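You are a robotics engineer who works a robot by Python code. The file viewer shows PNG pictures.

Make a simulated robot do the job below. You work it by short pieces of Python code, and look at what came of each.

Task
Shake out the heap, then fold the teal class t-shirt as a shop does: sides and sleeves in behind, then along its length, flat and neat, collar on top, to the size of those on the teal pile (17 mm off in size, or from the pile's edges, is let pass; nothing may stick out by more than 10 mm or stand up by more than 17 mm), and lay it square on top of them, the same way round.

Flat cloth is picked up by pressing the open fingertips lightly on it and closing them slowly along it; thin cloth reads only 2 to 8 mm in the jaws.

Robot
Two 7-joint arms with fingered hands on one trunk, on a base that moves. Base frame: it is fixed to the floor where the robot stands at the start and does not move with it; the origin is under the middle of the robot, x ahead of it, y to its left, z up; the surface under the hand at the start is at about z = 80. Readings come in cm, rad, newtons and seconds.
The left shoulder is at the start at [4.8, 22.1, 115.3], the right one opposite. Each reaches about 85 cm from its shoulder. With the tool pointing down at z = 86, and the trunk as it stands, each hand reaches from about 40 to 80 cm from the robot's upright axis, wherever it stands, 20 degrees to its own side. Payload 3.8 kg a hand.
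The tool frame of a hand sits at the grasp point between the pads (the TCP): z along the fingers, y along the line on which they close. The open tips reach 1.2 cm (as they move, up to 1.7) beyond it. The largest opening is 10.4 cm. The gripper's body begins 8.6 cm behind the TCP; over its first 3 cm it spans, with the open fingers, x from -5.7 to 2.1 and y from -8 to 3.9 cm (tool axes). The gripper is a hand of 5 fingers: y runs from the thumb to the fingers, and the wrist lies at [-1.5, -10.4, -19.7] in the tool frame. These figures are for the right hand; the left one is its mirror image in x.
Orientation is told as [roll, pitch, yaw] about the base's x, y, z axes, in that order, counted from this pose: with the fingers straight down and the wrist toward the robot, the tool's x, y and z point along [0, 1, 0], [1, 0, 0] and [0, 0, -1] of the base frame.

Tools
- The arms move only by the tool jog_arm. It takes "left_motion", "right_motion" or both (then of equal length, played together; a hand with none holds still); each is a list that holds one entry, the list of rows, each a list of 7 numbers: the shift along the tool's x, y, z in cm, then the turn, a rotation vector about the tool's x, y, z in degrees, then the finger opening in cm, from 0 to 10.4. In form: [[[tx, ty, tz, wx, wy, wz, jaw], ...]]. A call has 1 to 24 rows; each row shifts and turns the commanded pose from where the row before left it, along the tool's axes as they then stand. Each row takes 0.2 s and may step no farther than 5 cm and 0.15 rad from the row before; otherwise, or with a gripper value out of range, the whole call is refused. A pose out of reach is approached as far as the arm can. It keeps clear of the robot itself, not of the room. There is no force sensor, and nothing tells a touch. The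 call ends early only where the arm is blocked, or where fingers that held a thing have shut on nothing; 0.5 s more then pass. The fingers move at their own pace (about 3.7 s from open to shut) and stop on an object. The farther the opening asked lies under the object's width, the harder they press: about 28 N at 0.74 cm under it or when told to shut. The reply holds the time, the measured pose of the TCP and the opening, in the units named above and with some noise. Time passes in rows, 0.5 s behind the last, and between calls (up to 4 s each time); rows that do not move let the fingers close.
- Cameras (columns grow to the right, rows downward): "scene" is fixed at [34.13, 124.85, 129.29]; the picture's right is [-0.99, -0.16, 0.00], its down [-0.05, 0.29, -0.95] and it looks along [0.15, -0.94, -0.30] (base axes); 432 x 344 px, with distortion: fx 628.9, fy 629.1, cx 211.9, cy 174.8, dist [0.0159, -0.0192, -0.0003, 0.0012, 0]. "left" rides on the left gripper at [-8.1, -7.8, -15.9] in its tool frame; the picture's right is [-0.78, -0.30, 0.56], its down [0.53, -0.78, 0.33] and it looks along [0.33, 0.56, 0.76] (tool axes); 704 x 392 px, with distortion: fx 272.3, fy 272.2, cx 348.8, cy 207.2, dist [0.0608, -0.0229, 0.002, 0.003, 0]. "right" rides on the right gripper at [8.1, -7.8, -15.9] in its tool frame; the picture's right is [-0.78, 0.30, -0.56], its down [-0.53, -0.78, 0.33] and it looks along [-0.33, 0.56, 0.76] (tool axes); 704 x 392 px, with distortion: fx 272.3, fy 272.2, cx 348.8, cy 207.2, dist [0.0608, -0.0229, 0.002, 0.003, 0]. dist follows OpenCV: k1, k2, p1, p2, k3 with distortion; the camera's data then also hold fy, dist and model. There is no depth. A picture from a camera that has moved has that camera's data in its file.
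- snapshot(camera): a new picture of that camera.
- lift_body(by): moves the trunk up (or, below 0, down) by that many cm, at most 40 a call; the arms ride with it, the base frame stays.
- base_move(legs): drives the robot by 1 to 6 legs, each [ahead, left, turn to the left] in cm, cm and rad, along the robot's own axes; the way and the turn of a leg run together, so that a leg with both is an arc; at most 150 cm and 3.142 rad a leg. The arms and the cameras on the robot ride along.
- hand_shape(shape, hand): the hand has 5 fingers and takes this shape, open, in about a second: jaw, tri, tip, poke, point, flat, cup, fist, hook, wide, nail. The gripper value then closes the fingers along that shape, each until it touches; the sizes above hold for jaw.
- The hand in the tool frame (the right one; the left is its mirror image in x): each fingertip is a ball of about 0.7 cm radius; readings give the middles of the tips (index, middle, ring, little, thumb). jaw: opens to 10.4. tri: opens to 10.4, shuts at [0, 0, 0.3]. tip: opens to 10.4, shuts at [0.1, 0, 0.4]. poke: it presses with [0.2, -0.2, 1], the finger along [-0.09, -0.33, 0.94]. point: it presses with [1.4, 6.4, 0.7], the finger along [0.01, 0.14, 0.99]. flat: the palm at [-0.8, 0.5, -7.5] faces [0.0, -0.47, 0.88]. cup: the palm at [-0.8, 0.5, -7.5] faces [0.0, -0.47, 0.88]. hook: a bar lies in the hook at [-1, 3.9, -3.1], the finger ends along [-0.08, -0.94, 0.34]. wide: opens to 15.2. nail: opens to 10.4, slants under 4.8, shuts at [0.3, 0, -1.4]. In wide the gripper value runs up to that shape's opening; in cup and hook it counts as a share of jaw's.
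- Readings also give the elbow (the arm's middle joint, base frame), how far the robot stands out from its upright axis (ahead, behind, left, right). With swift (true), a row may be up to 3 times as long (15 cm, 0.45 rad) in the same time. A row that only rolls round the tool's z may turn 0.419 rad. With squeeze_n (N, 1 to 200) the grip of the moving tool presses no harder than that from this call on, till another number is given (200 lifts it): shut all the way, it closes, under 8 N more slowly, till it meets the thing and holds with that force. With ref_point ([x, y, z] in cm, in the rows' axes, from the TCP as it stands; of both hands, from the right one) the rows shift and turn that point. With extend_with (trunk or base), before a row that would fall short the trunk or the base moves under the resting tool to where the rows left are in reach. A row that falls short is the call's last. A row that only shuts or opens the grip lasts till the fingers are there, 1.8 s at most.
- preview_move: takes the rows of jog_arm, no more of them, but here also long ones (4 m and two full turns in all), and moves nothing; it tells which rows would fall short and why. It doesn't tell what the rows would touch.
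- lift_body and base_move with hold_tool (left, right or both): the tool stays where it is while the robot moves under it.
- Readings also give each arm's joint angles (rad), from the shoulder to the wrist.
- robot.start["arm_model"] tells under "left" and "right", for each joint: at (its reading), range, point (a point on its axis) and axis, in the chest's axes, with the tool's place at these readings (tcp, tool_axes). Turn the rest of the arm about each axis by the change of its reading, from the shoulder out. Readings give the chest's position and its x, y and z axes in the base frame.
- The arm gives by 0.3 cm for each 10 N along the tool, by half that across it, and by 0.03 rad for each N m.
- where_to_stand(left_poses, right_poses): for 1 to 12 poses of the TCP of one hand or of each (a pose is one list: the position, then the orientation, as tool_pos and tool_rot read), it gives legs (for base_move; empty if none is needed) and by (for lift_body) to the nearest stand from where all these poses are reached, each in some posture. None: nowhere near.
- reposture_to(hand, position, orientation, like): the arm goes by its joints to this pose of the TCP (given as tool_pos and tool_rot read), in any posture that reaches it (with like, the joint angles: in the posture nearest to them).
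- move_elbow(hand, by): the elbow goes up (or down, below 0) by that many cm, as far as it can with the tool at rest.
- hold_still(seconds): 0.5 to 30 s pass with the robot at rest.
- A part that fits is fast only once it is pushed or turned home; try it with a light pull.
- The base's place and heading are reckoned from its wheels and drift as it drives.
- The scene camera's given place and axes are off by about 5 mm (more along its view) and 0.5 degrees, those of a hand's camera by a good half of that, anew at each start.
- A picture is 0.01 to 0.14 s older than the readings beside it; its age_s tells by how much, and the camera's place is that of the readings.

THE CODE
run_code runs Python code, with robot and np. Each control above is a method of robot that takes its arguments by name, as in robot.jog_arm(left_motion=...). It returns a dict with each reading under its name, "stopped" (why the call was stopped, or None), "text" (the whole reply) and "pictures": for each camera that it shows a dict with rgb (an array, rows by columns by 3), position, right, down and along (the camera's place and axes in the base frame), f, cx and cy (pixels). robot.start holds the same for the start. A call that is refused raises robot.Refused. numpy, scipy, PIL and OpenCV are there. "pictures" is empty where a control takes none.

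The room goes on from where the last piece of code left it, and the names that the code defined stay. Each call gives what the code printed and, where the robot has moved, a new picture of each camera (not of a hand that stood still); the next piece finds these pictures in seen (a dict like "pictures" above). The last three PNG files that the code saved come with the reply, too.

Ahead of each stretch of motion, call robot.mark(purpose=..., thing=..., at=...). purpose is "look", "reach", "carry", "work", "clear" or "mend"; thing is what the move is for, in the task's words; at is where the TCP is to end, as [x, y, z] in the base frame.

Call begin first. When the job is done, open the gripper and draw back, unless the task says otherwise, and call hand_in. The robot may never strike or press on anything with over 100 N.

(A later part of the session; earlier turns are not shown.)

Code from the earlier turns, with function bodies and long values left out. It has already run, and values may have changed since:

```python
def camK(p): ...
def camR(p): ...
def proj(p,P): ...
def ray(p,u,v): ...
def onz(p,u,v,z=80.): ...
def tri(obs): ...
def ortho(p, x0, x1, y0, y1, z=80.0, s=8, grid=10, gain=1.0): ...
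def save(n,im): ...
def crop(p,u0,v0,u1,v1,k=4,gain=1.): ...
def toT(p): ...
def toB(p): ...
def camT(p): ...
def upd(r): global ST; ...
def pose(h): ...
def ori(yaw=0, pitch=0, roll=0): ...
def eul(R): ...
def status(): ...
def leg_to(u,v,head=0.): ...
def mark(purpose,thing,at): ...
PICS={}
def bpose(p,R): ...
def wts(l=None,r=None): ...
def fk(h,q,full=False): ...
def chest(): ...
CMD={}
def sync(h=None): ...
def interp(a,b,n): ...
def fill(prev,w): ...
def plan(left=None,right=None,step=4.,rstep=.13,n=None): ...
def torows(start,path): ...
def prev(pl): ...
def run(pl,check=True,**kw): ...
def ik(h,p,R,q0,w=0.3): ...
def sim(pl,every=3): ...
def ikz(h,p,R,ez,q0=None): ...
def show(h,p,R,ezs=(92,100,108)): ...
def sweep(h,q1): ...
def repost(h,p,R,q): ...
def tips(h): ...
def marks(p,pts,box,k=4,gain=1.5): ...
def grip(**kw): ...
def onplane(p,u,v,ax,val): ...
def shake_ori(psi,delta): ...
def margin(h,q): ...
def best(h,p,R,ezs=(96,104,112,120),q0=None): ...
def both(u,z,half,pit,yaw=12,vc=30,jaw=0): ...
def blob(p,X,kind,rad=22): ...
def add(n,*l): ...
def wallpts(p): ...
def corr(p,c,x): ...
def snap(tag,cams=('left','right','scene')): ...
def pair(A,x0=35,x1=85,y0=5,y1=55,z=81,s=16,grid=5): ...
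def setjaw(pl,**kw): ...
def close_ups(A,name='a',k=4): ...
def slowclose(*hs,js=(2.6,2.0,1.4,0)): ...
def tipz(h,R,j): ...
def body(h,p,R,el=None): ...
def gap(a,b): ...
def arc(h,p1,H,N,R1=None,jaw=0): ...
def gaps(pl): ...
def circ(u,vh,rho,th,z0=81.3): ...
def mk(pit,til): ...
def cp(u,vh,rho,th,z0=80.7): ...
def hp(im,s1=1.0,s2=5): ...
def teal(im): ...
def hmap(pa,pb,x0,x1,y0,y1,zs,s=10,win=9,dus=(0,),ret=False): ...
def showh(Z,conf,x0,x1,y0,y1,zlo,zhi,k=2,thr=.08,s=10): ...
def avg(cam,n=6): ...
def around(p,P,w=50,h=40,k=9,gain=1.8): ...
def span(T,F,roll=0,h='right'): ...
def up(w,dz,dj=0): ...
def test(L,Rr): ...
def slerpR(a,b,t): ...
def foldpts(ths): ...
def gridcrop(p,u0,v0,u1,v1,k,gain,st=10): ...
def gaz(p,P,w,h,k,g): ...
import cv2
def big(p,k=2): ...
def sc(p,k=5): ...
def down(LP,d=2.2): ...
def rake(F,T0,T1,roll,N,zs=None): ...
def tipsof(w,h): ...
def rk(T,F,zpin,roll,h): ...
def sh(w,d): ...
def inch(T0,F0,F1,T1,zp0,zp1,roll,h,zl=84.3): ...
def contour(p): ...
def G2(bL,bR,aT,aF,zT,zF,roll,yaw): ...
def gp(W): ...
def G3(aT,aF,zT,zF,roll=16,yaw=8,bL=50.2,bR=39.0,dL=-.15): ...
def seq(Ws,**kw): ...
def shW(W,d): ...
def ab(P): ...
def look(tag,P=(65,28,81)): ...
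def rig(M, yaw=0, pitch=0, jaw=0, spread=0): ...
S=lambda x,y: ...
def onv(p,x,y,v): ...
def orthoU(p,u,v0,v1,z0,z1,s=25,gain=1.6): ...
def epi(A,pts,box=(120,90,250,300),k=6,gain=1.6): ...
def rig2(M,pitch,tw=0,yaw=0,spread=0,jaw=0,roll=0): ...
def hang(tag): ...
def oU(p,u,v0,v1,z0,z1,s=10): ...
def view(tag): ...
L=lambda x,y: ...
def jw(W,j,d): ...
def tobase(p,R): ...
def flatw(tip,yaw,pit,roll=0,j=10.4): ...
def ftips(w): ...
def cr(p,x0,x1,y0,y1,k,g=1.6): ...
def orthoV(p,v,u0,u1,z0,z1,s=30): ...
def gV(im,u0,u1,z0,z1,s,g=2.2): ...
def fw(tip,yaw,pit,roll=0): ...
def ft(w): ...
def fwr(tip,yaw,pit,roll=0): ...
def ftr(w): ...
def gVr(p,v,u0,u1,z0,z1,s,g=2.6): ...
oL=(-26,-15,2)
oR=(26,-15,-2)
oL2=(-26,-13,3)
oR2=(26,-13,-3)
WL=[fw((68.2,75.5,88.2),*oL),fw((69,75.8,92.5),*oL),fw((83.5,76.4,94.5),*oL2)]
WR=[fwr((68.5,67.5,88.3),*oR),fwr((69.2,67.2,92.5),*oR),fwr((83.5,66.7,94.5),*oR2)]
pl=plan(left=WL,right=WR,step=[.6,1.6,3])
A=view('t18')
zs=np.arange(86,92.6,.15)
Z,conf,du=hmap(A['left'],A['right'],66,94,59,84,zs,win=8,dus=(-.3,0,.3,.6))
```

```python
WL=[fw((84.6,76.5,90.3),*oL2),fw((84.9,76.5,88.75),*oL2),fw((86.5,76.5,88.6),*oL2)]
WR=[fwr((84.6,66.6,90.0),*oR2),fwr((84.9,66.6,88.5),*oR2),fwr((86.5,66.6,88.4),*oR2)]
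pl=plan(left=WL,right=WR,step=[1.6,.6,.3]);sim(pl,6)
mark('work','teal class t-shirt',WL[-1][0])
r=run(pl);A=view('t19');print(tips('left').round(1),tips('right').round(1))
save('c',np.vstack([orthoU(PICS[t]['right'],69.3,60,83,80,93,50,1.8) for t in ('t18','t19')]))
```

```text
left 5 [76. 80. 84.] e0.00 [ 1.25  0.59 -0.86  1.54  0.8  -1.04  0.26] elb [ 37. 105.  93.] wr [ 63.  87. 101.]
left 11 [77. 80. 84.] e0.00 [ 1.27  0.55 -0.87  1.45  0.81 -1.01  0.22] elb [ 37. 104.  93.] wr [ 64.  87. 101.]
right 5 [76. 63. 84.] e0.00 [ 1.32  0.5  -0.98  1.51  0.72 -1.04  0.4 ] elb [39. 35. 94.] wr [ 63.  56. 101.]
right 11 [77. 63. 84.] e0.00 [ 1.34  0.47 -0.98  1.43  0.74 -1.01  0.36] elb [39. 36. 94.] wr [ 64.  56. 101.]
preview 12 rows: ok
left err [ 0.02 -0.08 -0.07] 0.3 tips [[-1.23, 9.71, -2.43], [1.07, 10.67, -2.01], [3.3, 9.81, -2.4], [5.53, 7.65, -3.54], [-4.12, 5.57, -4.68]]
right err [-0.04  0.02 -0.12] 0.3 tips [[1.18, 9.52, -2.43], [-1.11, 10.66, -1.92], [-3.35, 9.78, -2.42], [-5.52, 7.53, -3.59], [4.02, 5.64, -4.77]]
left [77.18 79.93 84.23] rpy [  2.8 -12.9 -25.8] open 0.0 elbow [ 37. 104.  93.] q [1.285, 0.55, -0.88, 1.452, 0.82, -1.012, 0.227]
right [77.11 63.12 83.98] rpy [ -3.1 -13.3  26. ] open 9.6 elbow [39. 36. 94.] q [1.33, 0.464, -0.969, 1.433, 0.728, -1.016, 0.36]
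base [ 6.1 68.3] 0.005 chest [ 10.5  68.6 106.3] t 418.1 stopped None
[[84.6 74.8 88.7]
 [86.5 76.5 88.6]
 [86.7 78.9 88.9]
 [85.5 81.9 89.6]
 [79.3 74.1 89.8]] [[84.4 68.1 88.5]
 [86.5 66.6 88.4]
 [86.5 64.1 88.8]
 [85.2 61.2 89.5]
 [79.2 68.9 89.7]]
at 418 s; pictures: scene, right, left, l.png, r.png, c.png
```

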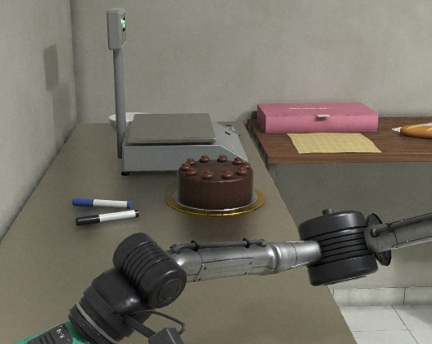

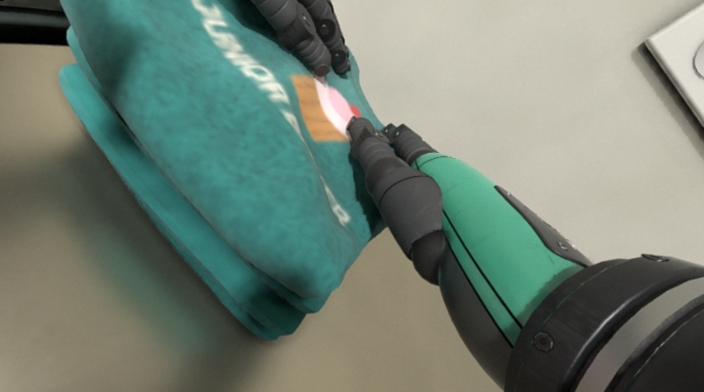

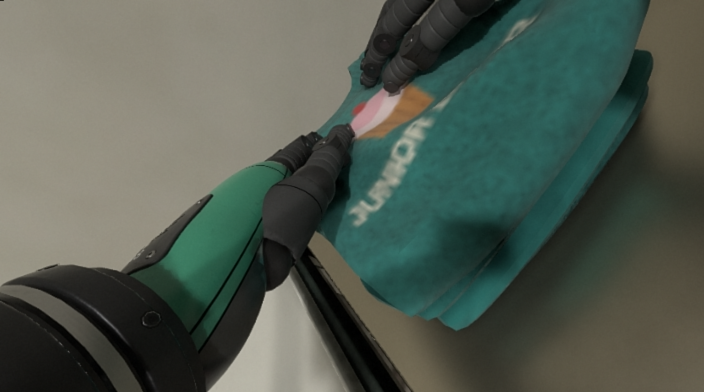

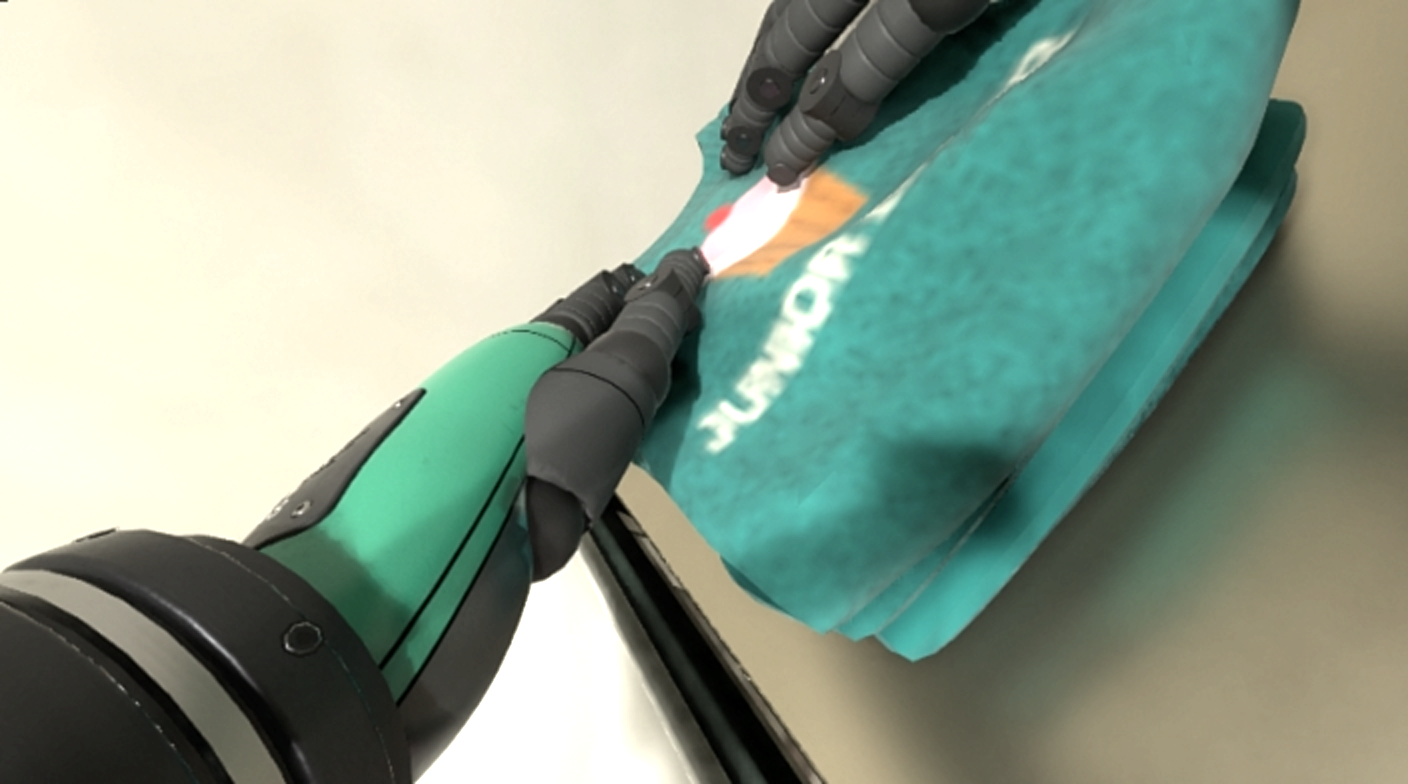

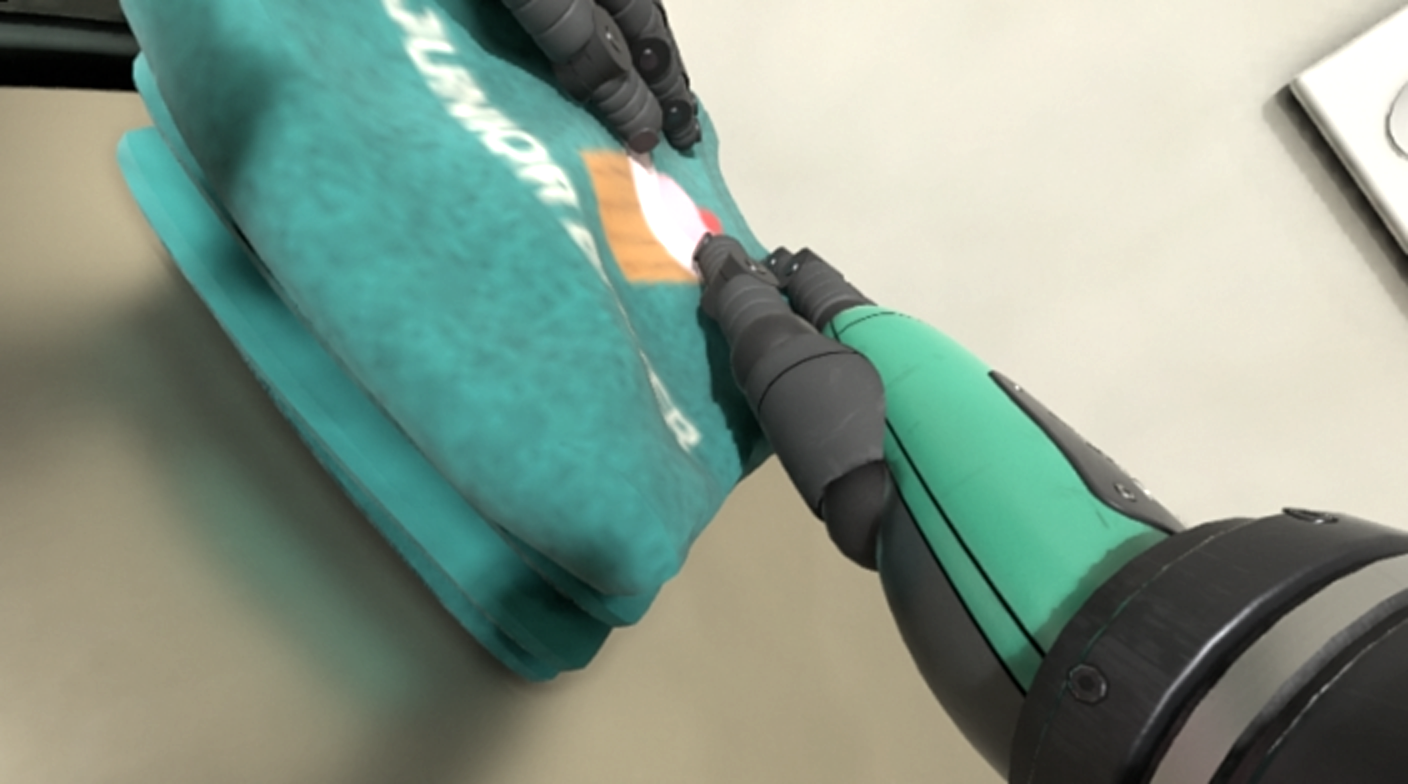

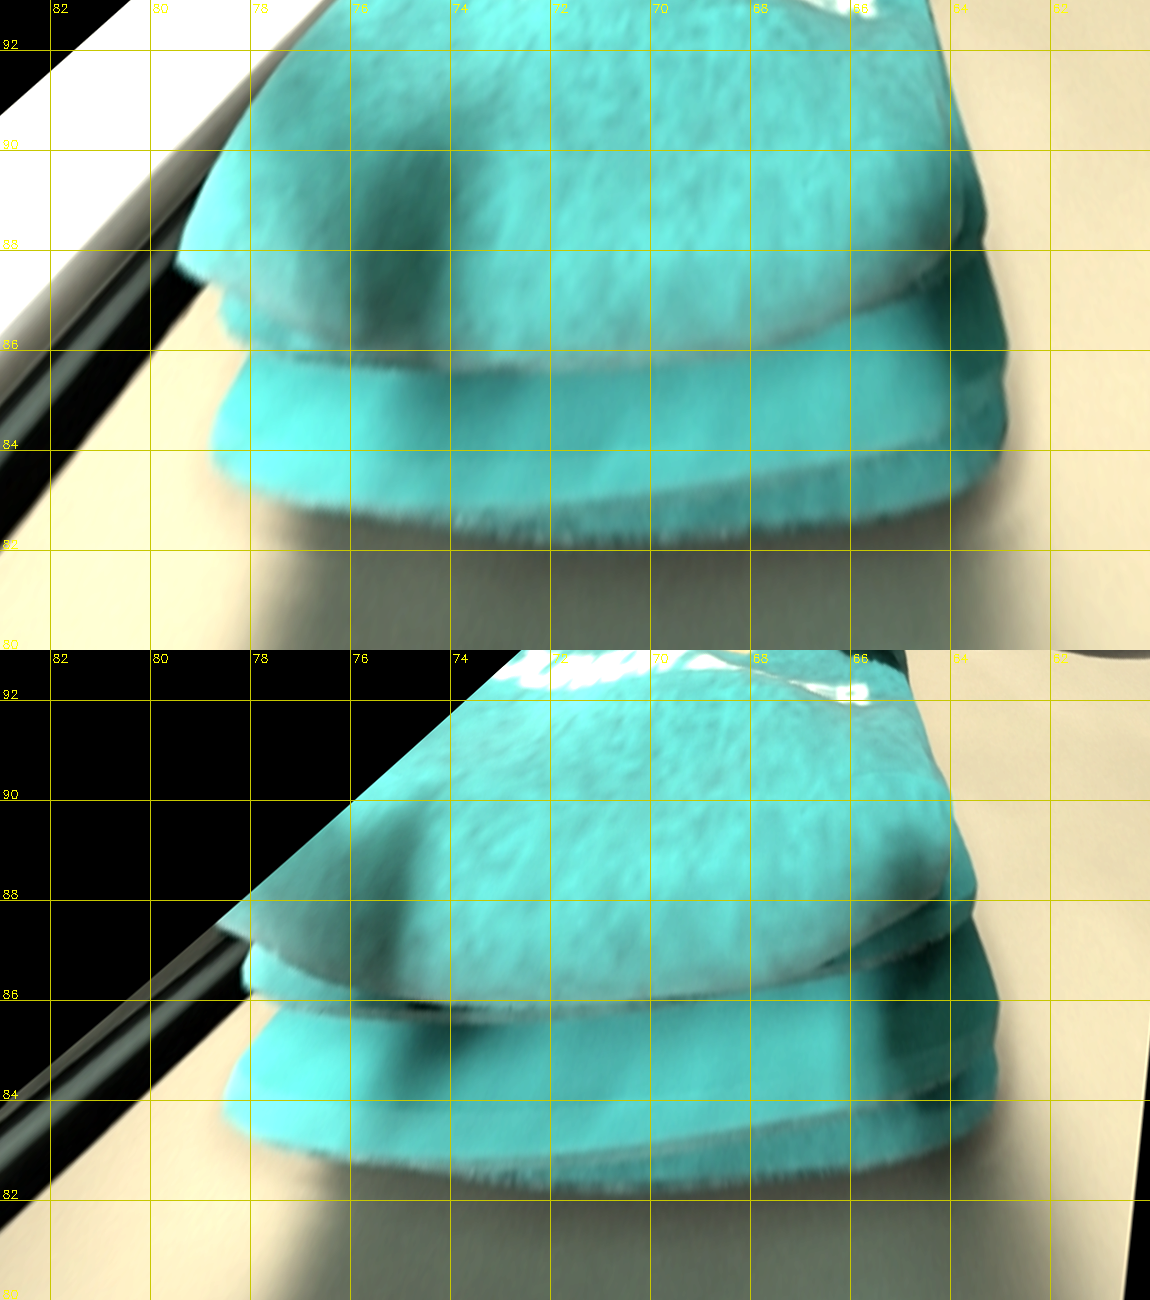

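```python
def blobs(p):
    im=np.asarray(p['rgb'],np.float32);R,G,B=im[...,0],im[...,1],im[...,2]
    red=(R>G*1.7)&(R>B*1.4)&(R>60);org=(R>G*1.2)&(G>B*1.35)&(R>70)
    o={}
    for n,m in (('cherry',red),('cup',org)):
        k,lab,st,c=cv2.connectedComponentsWithStats(m.astype(np.uint8))
        if k>1: i=1+st[1:,4].argmax();o[n]=c[i]
    return o
for t in ('t10','t15','t18','t19'):
    A=PICS[t];a,b=blobs(A['left']),blobs(A['right'])
    print(t,{n:tri([(A['left'],*a[n]),(A['right'],*b[n])])[0].round(2).tolist() for n in a if n in b})
print('cup corner',tri([(PICS['t18']['left'],887/2,303/2),(PICS['t18']['right'],581/2,371/2)])[0],tri([(PICS['t19']['left'],868/2,200/2),(PICS['t19']['right'],630/2,282/2)])[0])
print('cup corner L',tri([(PICS['t18']['left'],815/2,358/2),(PICS['t18']['right'],546/2,275/2)])[0],tri([(PICS['t19']['left'],768/2,275/2),(PICS['t19']['right'],582/2,152/2)])[0])
print('R',tri([(PICS['t18']['left'],1012/2,214/2),(PICS['t18']['right'],614/2,485/2)])[0],tri([(PICS['t19']['left'],1035/2,58/2),(PICS['t19']['right'],683/2,428/2)])[0])
```

```text
t10 {'cherry': [81.85, 70.01, 89.18], 'cup': [76.35, 70.38, 89.86]}
t15 {'cherry': [81.46, 71.11, 89.23], 'cup': [75.92, 71.26, 89.97]}
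t18 {'cherry': [81.16, 71.03, 89.3], 'cup': [75.59, 71.13, 89.96]}
t19 {'cherry': [81.88, 71.01, 88.81], 'cup': [75.99, 71.09, 89.5]}
cup corner [74.77588754 69.70410221 89.14156589] [75.30489234 69.75905722 88.78700203]
cup corner L [74.76121591 73.00527523 90.50962317] [75.53356328 73.042044   89.83804371]
R [72.62413891 65.6446502  89.20637028] [73.25137152 65.77575786 88.88896751]
at 418 s; pictures: none, as the robot has not moved
```

```python
WL=[fw((86.6,76.5,88.3),*oL2),fw((87.7,76.5,88.2),*oL2)]
WR=[fwr((86.6,66.6,88.05),*oR2),fwr((87.7,66.6,88.0),*oR2)]
mark('work','teal class t-shirt',WL[-1][0])
r=run(plan(left=WL,right=WR,step=[.4,.3]));A=view('t20');print(tips('left').round(1),tips('right').round(1))
for t in ('t19','t20'):
    A=PICS[t];a,b=blobs(A['left']),blobs(A['right'])
    print(t,{n:tri([(A['left'],*a[n]),(A['right'],*b[n])])[0].round(2).tolist() for n in a if n in b})
save('c',np.vstack([orthoU(PICS[t]['right'],69.3,60,83,80,93,50,1.8) for t in ('t19','t20')]))
```

```text
preview 5 rows: ok
left err [ 0.02 -0.11 -0.08] 0.3 tips [[-1.16, 9.67, -2.37], [1.11, 10.55, -1.99], [3.3, 9.81, -2.4], [5.53, 7.65, -3.54], [-4.12, 5.57, -4.68]]
right err [-0.03  0.09 -0.1 ] 0.3 tips [[1.17, 9.62, -2.52], [-1.12, 10.61, -2.04], [-3.31, 9.79, -2.49], [-5.52, 7.53, -3.59], [4.02, 5.64, -4.77]]
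left [78.37 79.89 83.82] rpy [  2.8 -13.  -25.8] open 0.0 elbow [ 38. 103.  93.] q [1.299, 0.518, -0.883, 1.382, 0.827, -0.988, 0.194]
right [78.33 63.19 83.6 ] rpy [ -3.1 -13.3  26. ] open 9.6 elbow [40. 37. 94.] q [1.342, 0.435, -0.97, 1.365, 0.737, -0.988, 0.328]
base [ 6.1 68.3] 0.005 chest [ 10.5  68.5 106.3] t 419.6 stopped None
[[85.8 74.9 88.2]
 [87.6 76.5 88.2]
 [87.8 78.8 88.5]
 [86.6 81.8 89.2]
 [80.5 74.1 89.4]] [[85.7 68.2 88.2]
 [87.6 66.6 88.1]
 [87.7 64.2 88.4]
 [86.4 61.2 89.1]
 [80.4 69.  89.3]]
t19 {'cherry': [81.88, 71.01, 88.81], 'cup': [75.99, 71.09, 89.5]}
t20 {'cherry': [82.3, 71.0, 88.91], 'cup': [76.59, 71.16, 89.4]}
at 420 s; pictures: scene, right, left, l.png, r.png, c.png
```

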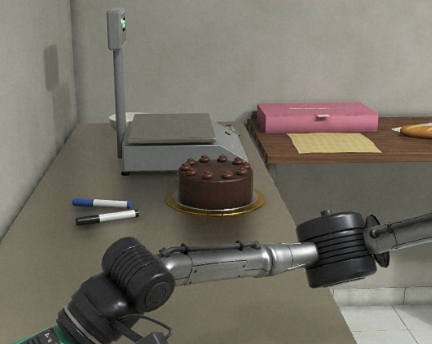

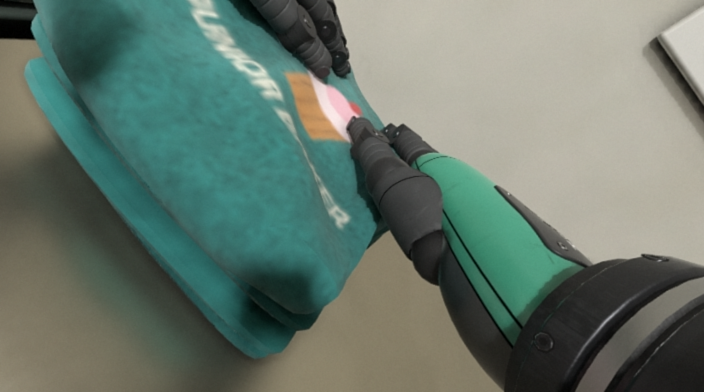

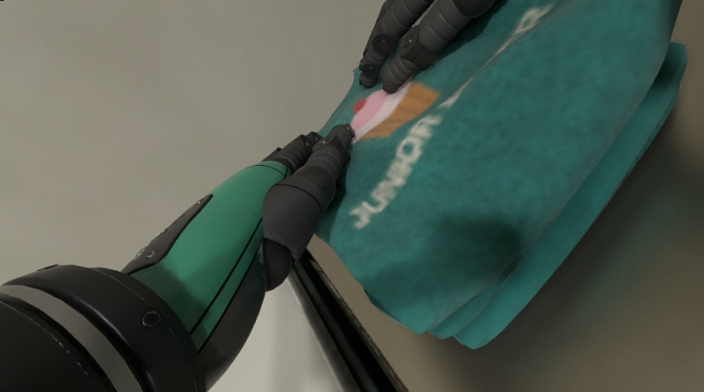

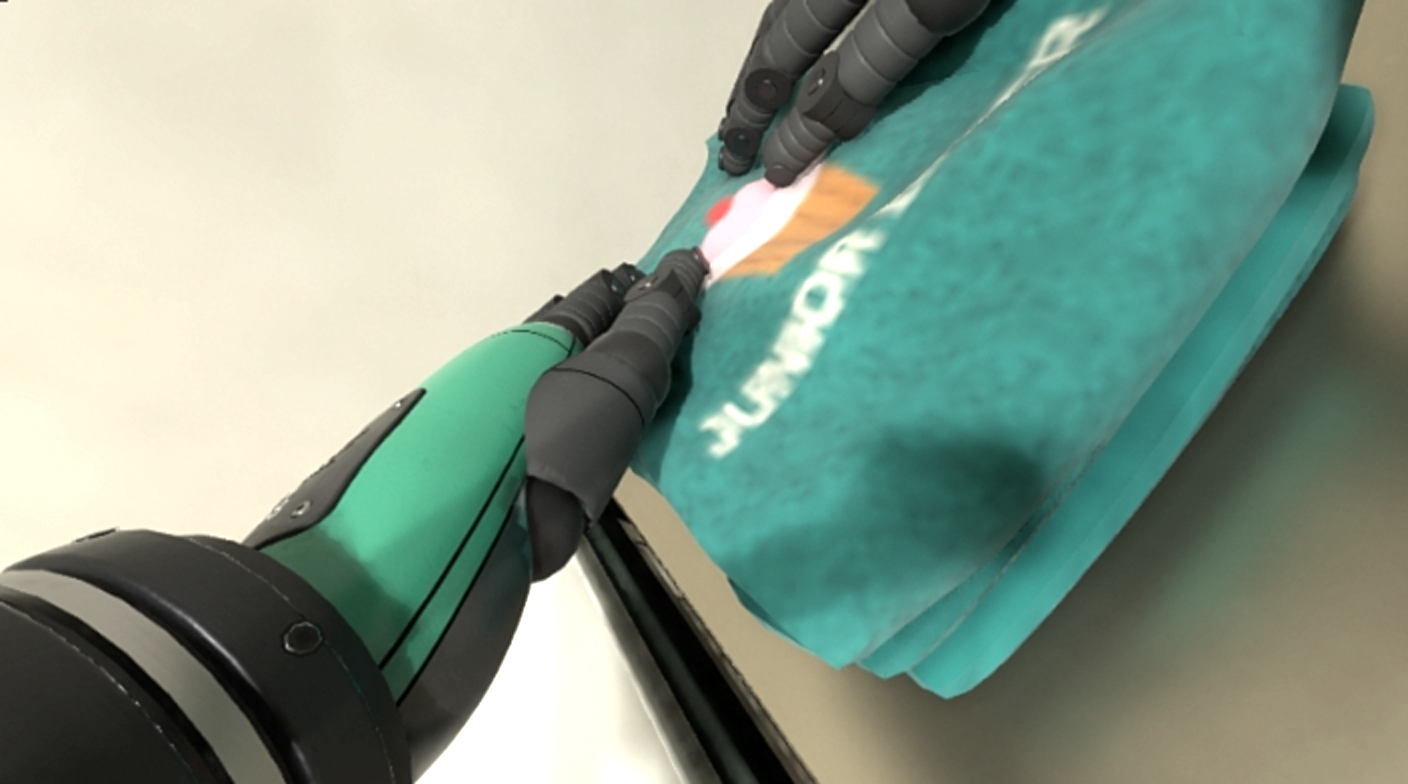

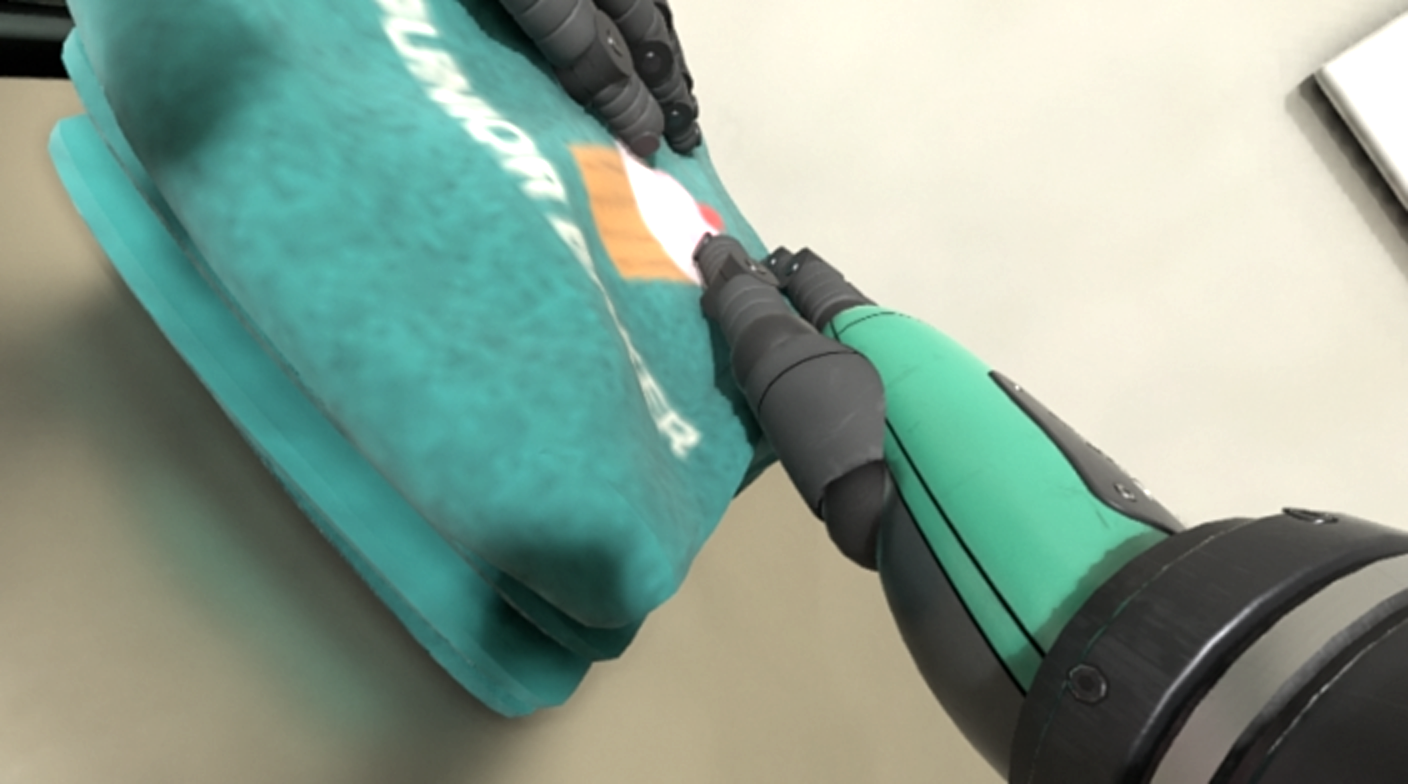

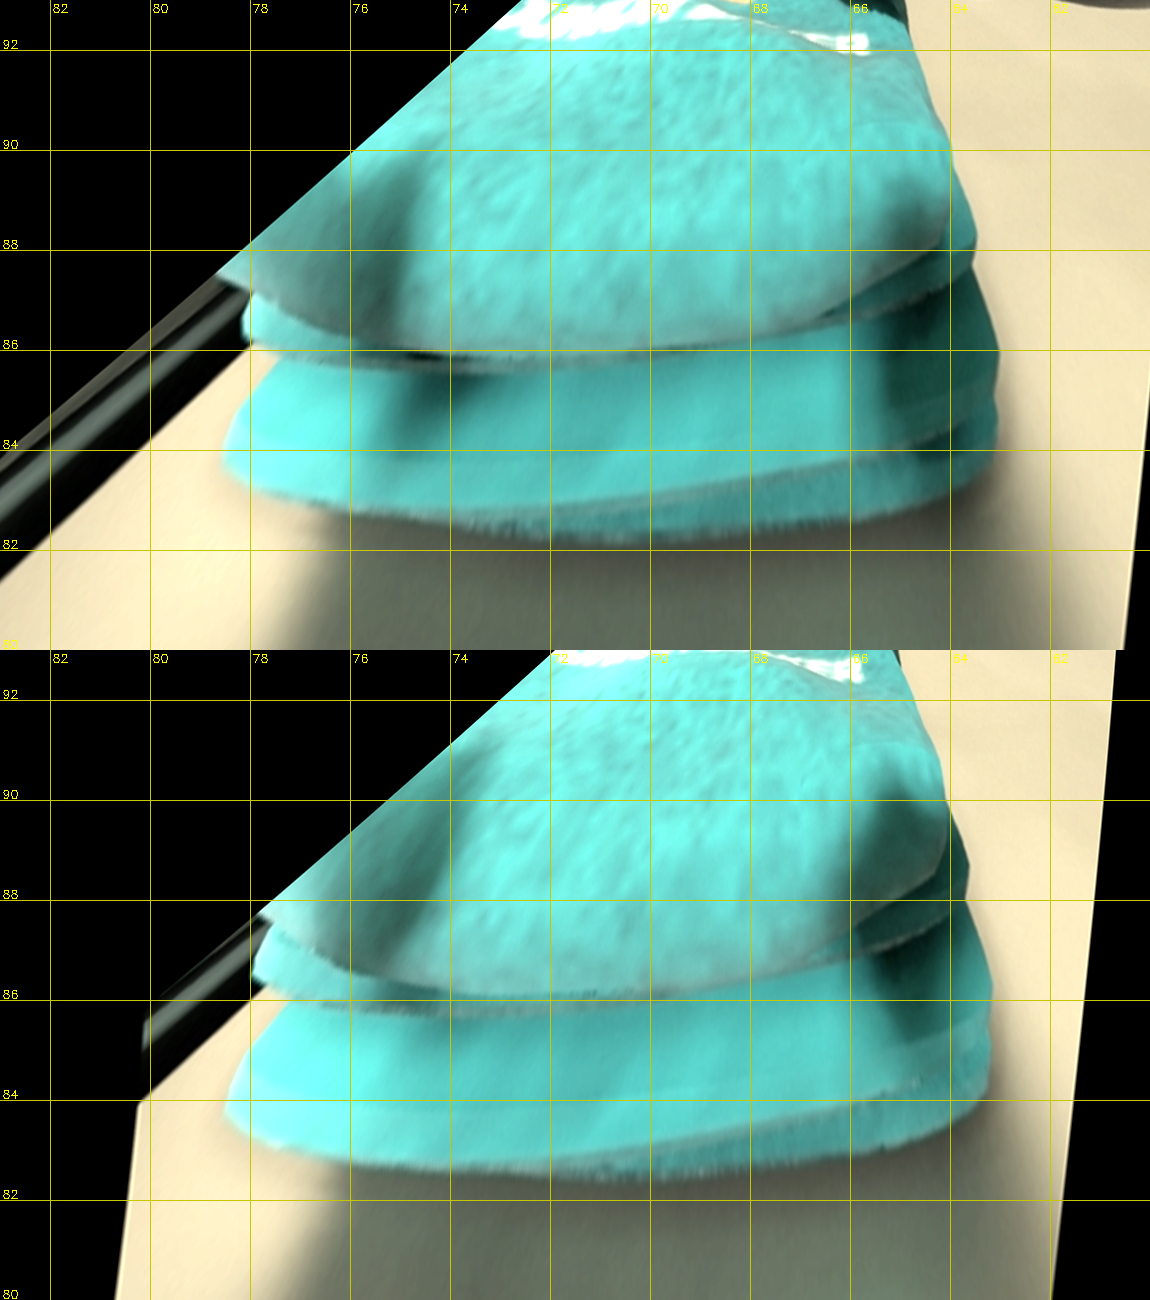

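```python
WL=[sh(CMD['left'],(0,0,1.5)),sh(CMD['left'],(-1,.7,6)),(np.array([73.5,85.3,100.5]),ori(-14,-13,-2),10.4)]
WR=[sh(CMD['right'],(0,0,1.5)),sh(CMD['right'],(-1,-.7,6)),(np.array([73.5,58.2,100.5]),ori(14,-13,2),10.4)]
pl=plan(left=WL,right=WR,step=[.75,2.3,3.3]);gaps(pl)
mark('clear','teal class t-shirt',WL[-1][0])
r=run(pl);A=view('t21');print(A['left']['position'],A['right']['position'])
a,b=blobs(A['left']),blobs(A['right']);print({n:tri([(A['left'],*a[n]),(A['right'],*b[n])])[0].round(2).tolist() for n in a if n in b})
zs=np.arange(86,92.6,.15)
Z,conf,du=hmap(A['left'],A['right'],66,94,59,84,zs,win=8,dus=(-.3,0,.3,.6));print(du)
save('a',showh(Z,conf,66,94,59,84,87,92,k=4))
save('b',np.hstack([crop(A['left'],370,100,680,350,2,1.7),crop(A['right'],30,80,340,330,2,1.4)]))
save('c',pair(A,64,96,57,85,89,24,1))
```

```text
gaps [6.2, 6.2, 6.7, 7.2, 7.6, 9.1, 10.6, 12.1, 13.6]
preview 9 rows: ok
left err [ 0.03 -0.06 -0.05] 0.4 tips [[-1.16, 9.67, -2.37], [1.08, 10.7, -2.06], [3.3, 9.81, -2.4], [5.53, 7.65, -3.54], [-4.12, 5.57, -4.68]]
right err [-0.01  0.05 -0.08] 0.3 tips [[1.17, 9.62, -2.52], [-0.99, 10.6, -1.94], [-3.27, 9.77, -2.43], [-5.52, 7.53, -3.59], [4.02, 5.64, -4.77]]
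left [ 73.53  85.24 100.45] rpy [ -1.9 -12.8 -13.7] open 0.0 elbow [ 38. 107.  99.] q [1.494, 0.661, -0.742, 1.613, 0.923, -1.377, 0.429]
right [ 73.49  58.25 100.42] rpy [  2.1 -13.   13.7] open 9.6 elbow [ 40.  33. 100.] q [1.548, 0.567, -0.833, 1.613, 0.853, -1.395, 0.557]
base [ 6.1 68.3] 0.005 chest [ 10.5  68.5 106.3] t 421.9 stopped None
[ 60.82176331  80.49005961 114.83202003] [ 60.5626988   62.83885392 114.46368227]
{'cherry': [82.25, 71.03, 89.47], 'cup': [76.76, 71.2, 90.08]}
0
at 422 s; pictures: scene, right, left, a.png, b.png, c.png
```

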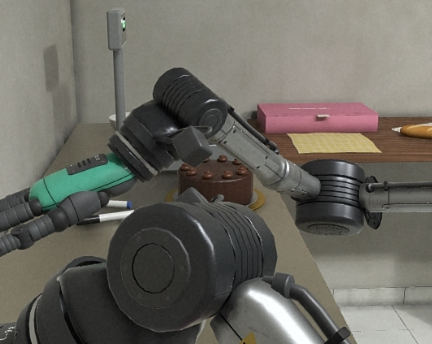

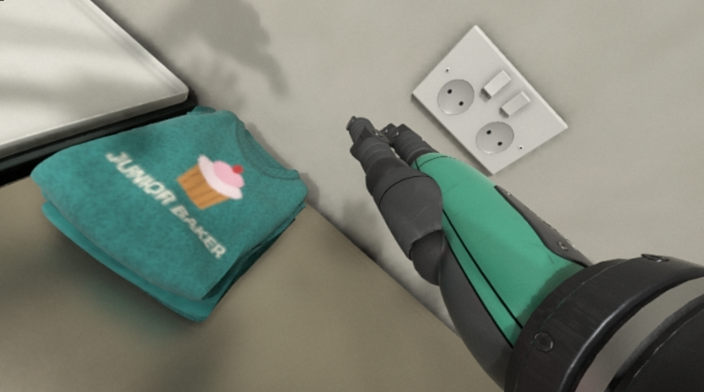

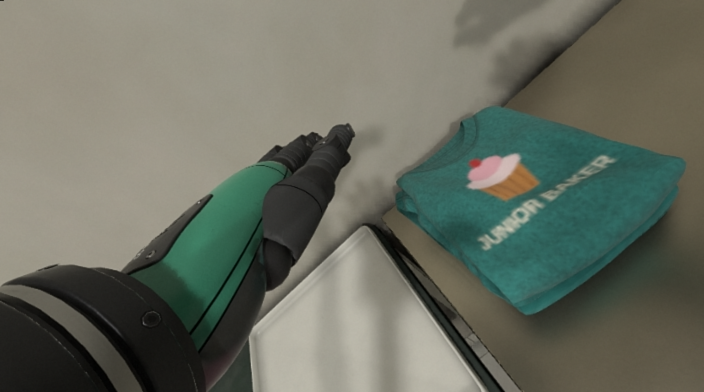

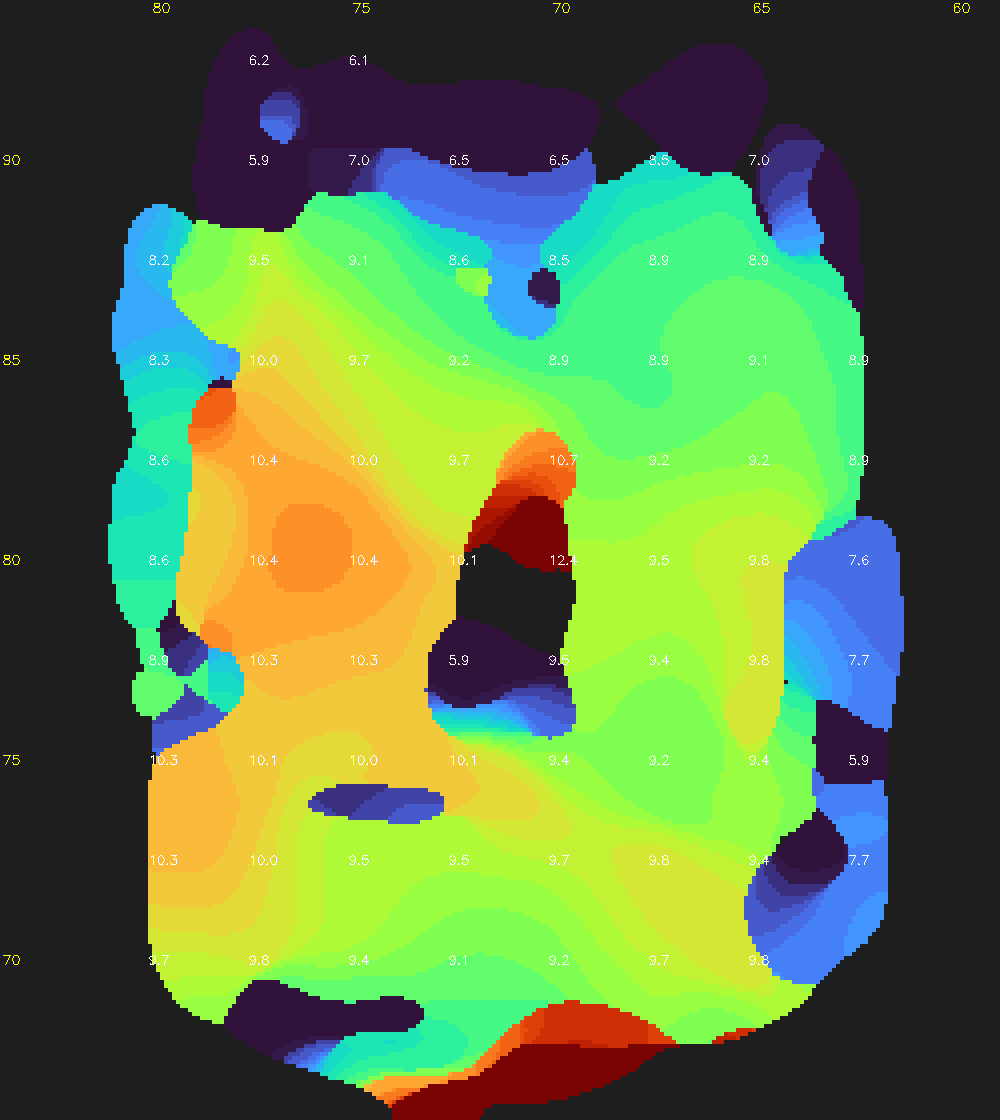

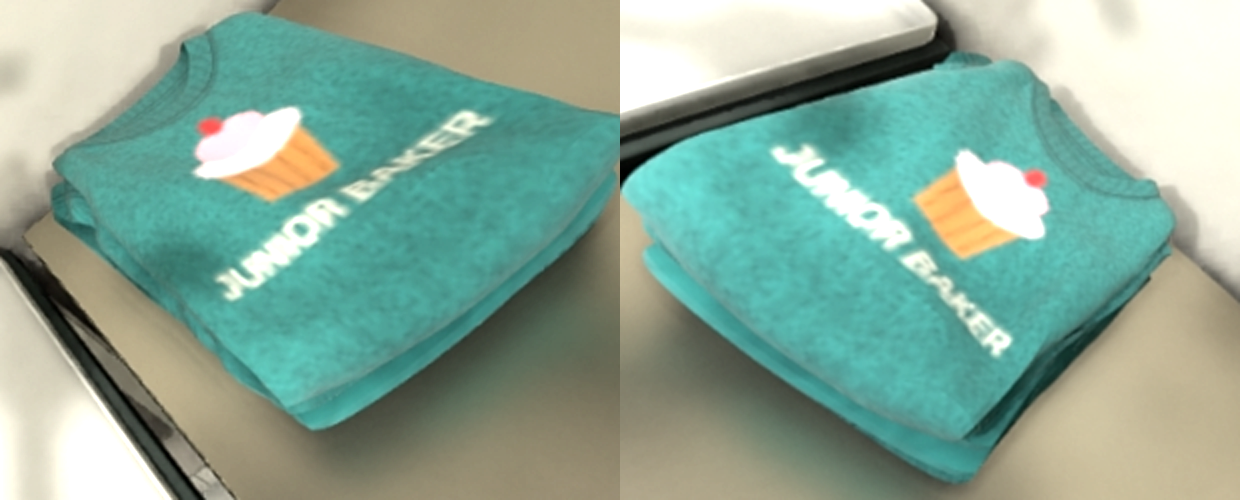

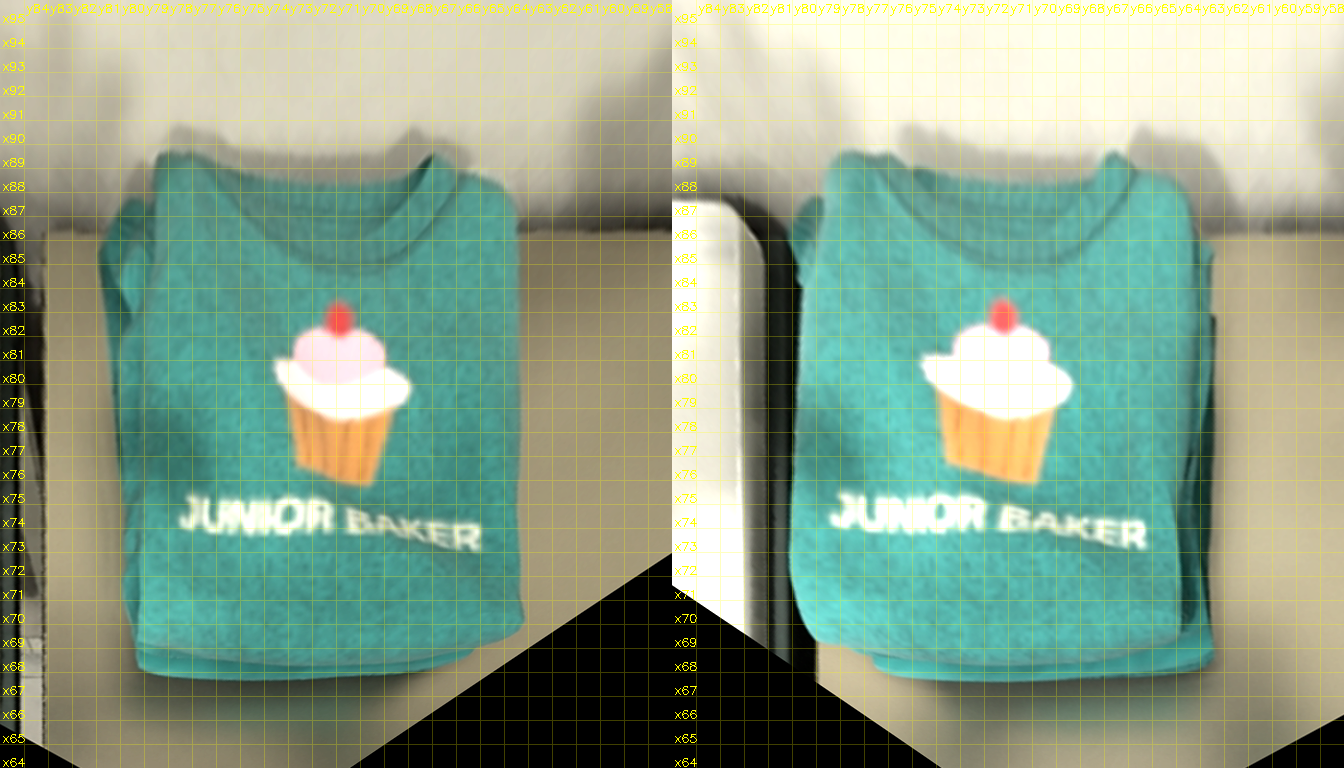

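```python
A={c:avg(c,10) for c in ('left','right')};PICS['t21']=A
def og(p,v0,v1,z,g):
    im=ortho(p,66,94,v0,v1,z=z,s=42,grid=0,gain=g).copy()
    for v in range(v0,v1+1):
        x=int((v1-v)*42);cv2.line(im,(x,0),(x,14),(255,255,0),1);cv2.putText(im,str(v),(x+2,26),0,.45,(255,0,0),1)
        for u in range(67,94): cv2.circle(im,(x,int((94-u)*42)),1,(255,255,0),-1)
    for u in range(68,94,2): cv2.putText(im,str(u),(2,int((94-u)*42)+4),0,.45,(255,0,0),1)
    return im
save('a',np.hstack([og(A['left'],75,83,87,2.4),og(A['right'],75,83,87,1.7),og(A['right'],60,68,87,1.9)]))
save('b',np.hstack([gridcrop(A['left'],385,160,485,290,7,2.4),gridcrop(A['right'],220,170,320,300,7,1.9)]))
```

```text
at 422 s; pictures: a.png, b.png
```

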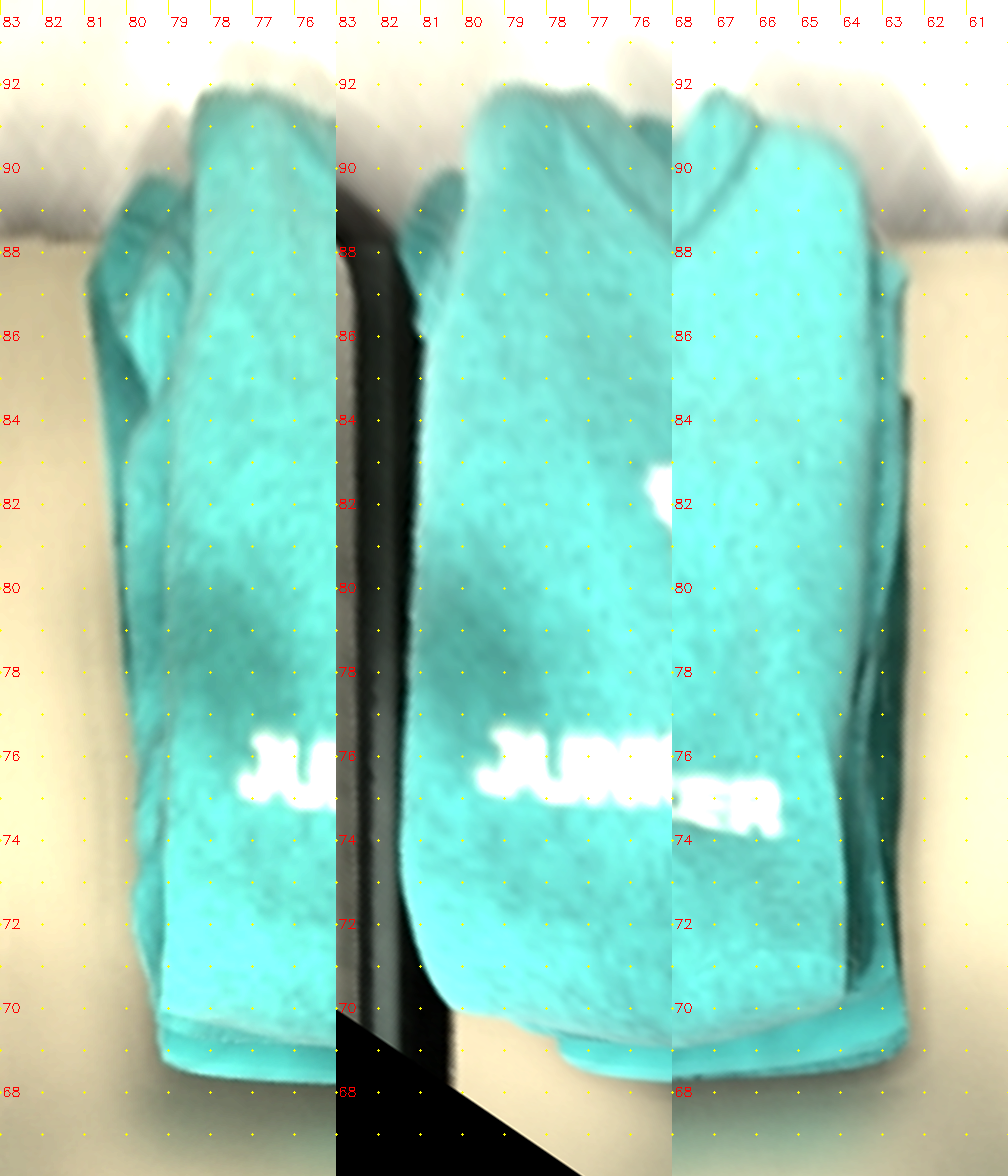

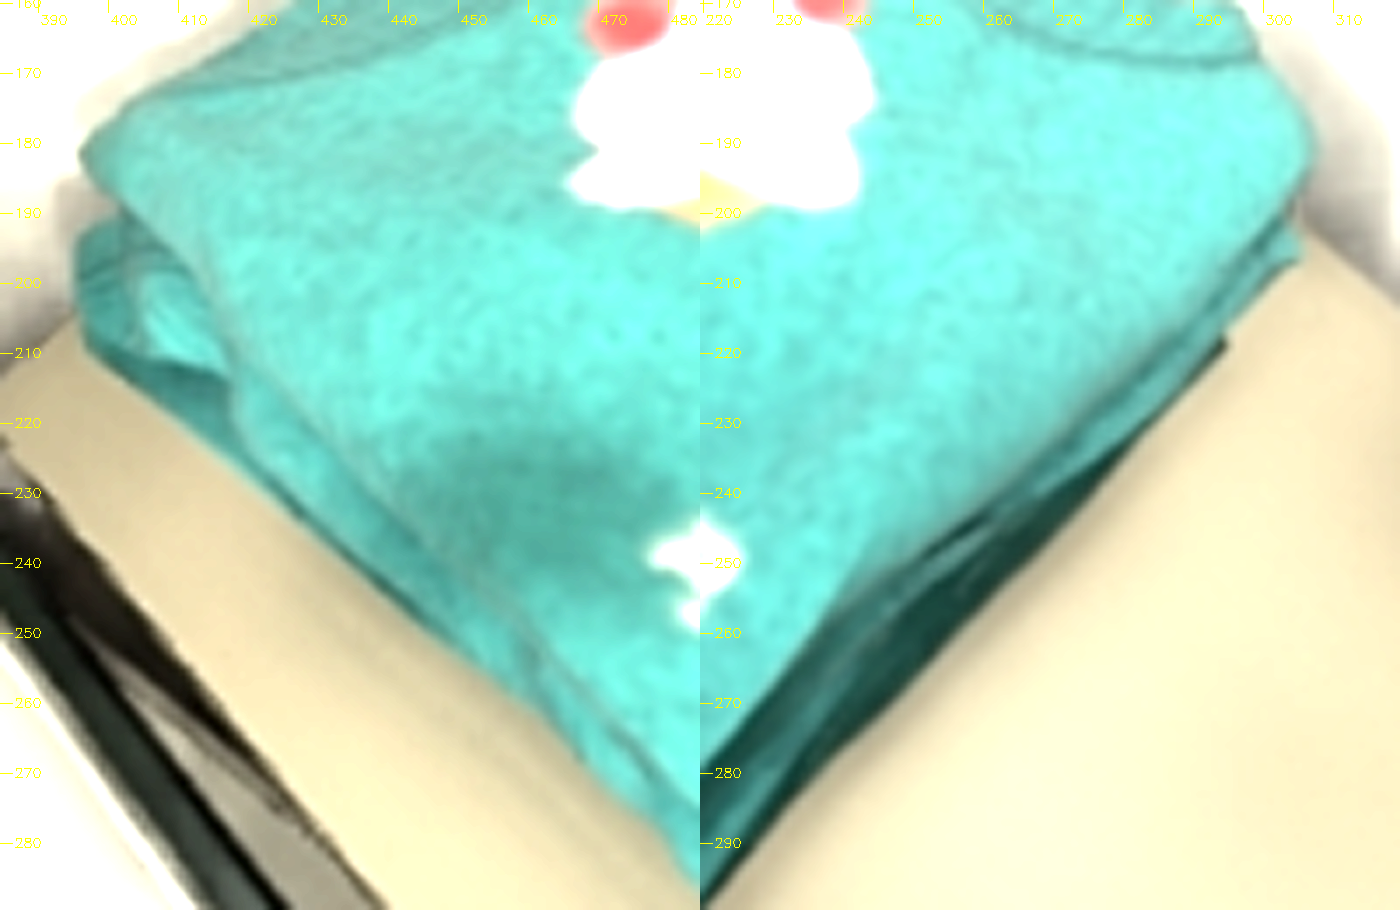

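```python
oL3=(-8,-24,0);oR3=(57,-17,-3)
WL=[fw((83.3,77.0,92.5),*oL3),fw((83.5,76.9,89.6),*oL3),fw((83.5,76.9,87.75),*oL3)]
WR=[fwr((85.5,57.5,93),*oR3),fwr((86.6,59.8,89),*oR3),fwr((86.9,60.8,87.45),*oR3)]
print(ft(WL[-1]),'cam',(WL[-1][0]+WL[-1][1]@np.array([-8.1,-7.8,-15.9])).round(1))
pl=plan(left=WL,right=WR,step=[3.2,1.6,.5]);gaps(pl);sim(pl,4);prev(pl)
```

```text
[[82.1, 74.9, 87.8], [83.5, 76.9, 87.8], [82.8, 79.2, 87.9], [80.7, 81.8, 88.0], [77.1, 72.6, 88.2]] cam [59.9 71.  93. ]
gaps [14.9, 16.4, 17.9, 19.5, 21.1, 22.1, 21.3, 20.6, 19.8, 19.6, 19.4, 19.2, 19.0]
left 3 [74. 80. 91.] e0.00 [ 1.28  0.63 -0.85  1.76  0.55 -1.19  0.7 ] elb [ 36. 106.  94.] wr [ 58.  84. 106.]
left 7 [74. 77. 84.] e0.00 [ 1.16  0.57 -0.93  1.74  0.29 -1.08  0.85] elb [ 35. 105.  90.] wr [57. 81. 98.]
left 11 [74. 77. 82.] e0.00 [ 1.12  0.56 -0.95  1.71  0.24 -1.04  0.87] elb [ 35. 104.  90.] wr [57. 81. 96.]
left 12 [74. 77. 82.] e0.00 [ 1.11  0.56 -0.95  1.71  0.24 -1.03  0.88] elb [ 35. 104.  90.] wr [57. 81. 95.]
right 3 [77. 53. 92.] e0.00 [ 1.37  0.63 -0.71  1.32  1.3  -1.1  -0.33] elb [38. 31. 96.] wr [ 67.  41. 108.]
right 7 [80. 51. 85.] e0.00 [ 1.37  0.48 -0.66  0.92  1.5  -1.13 -0.92] elb [40. 35. 96.] wr [ 72.  38. 101.]
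right 11 [81. 53. 83.] e0.00 [ 1.36  0.43 -0.67  0.86  1.49 -1.09 -0.96] elb [40. 36. 95.] wr [73. 40. 99.]
right 12 [81. 53. 82.] e0.00 [ 1.36  0.42 -0.67  0.85  1.49 -1.08 -0.96] elb [40. 36. 95.] wr [73. 40. 98.]
preview 13 rows: ok
at 422 s; pictures: scene
```

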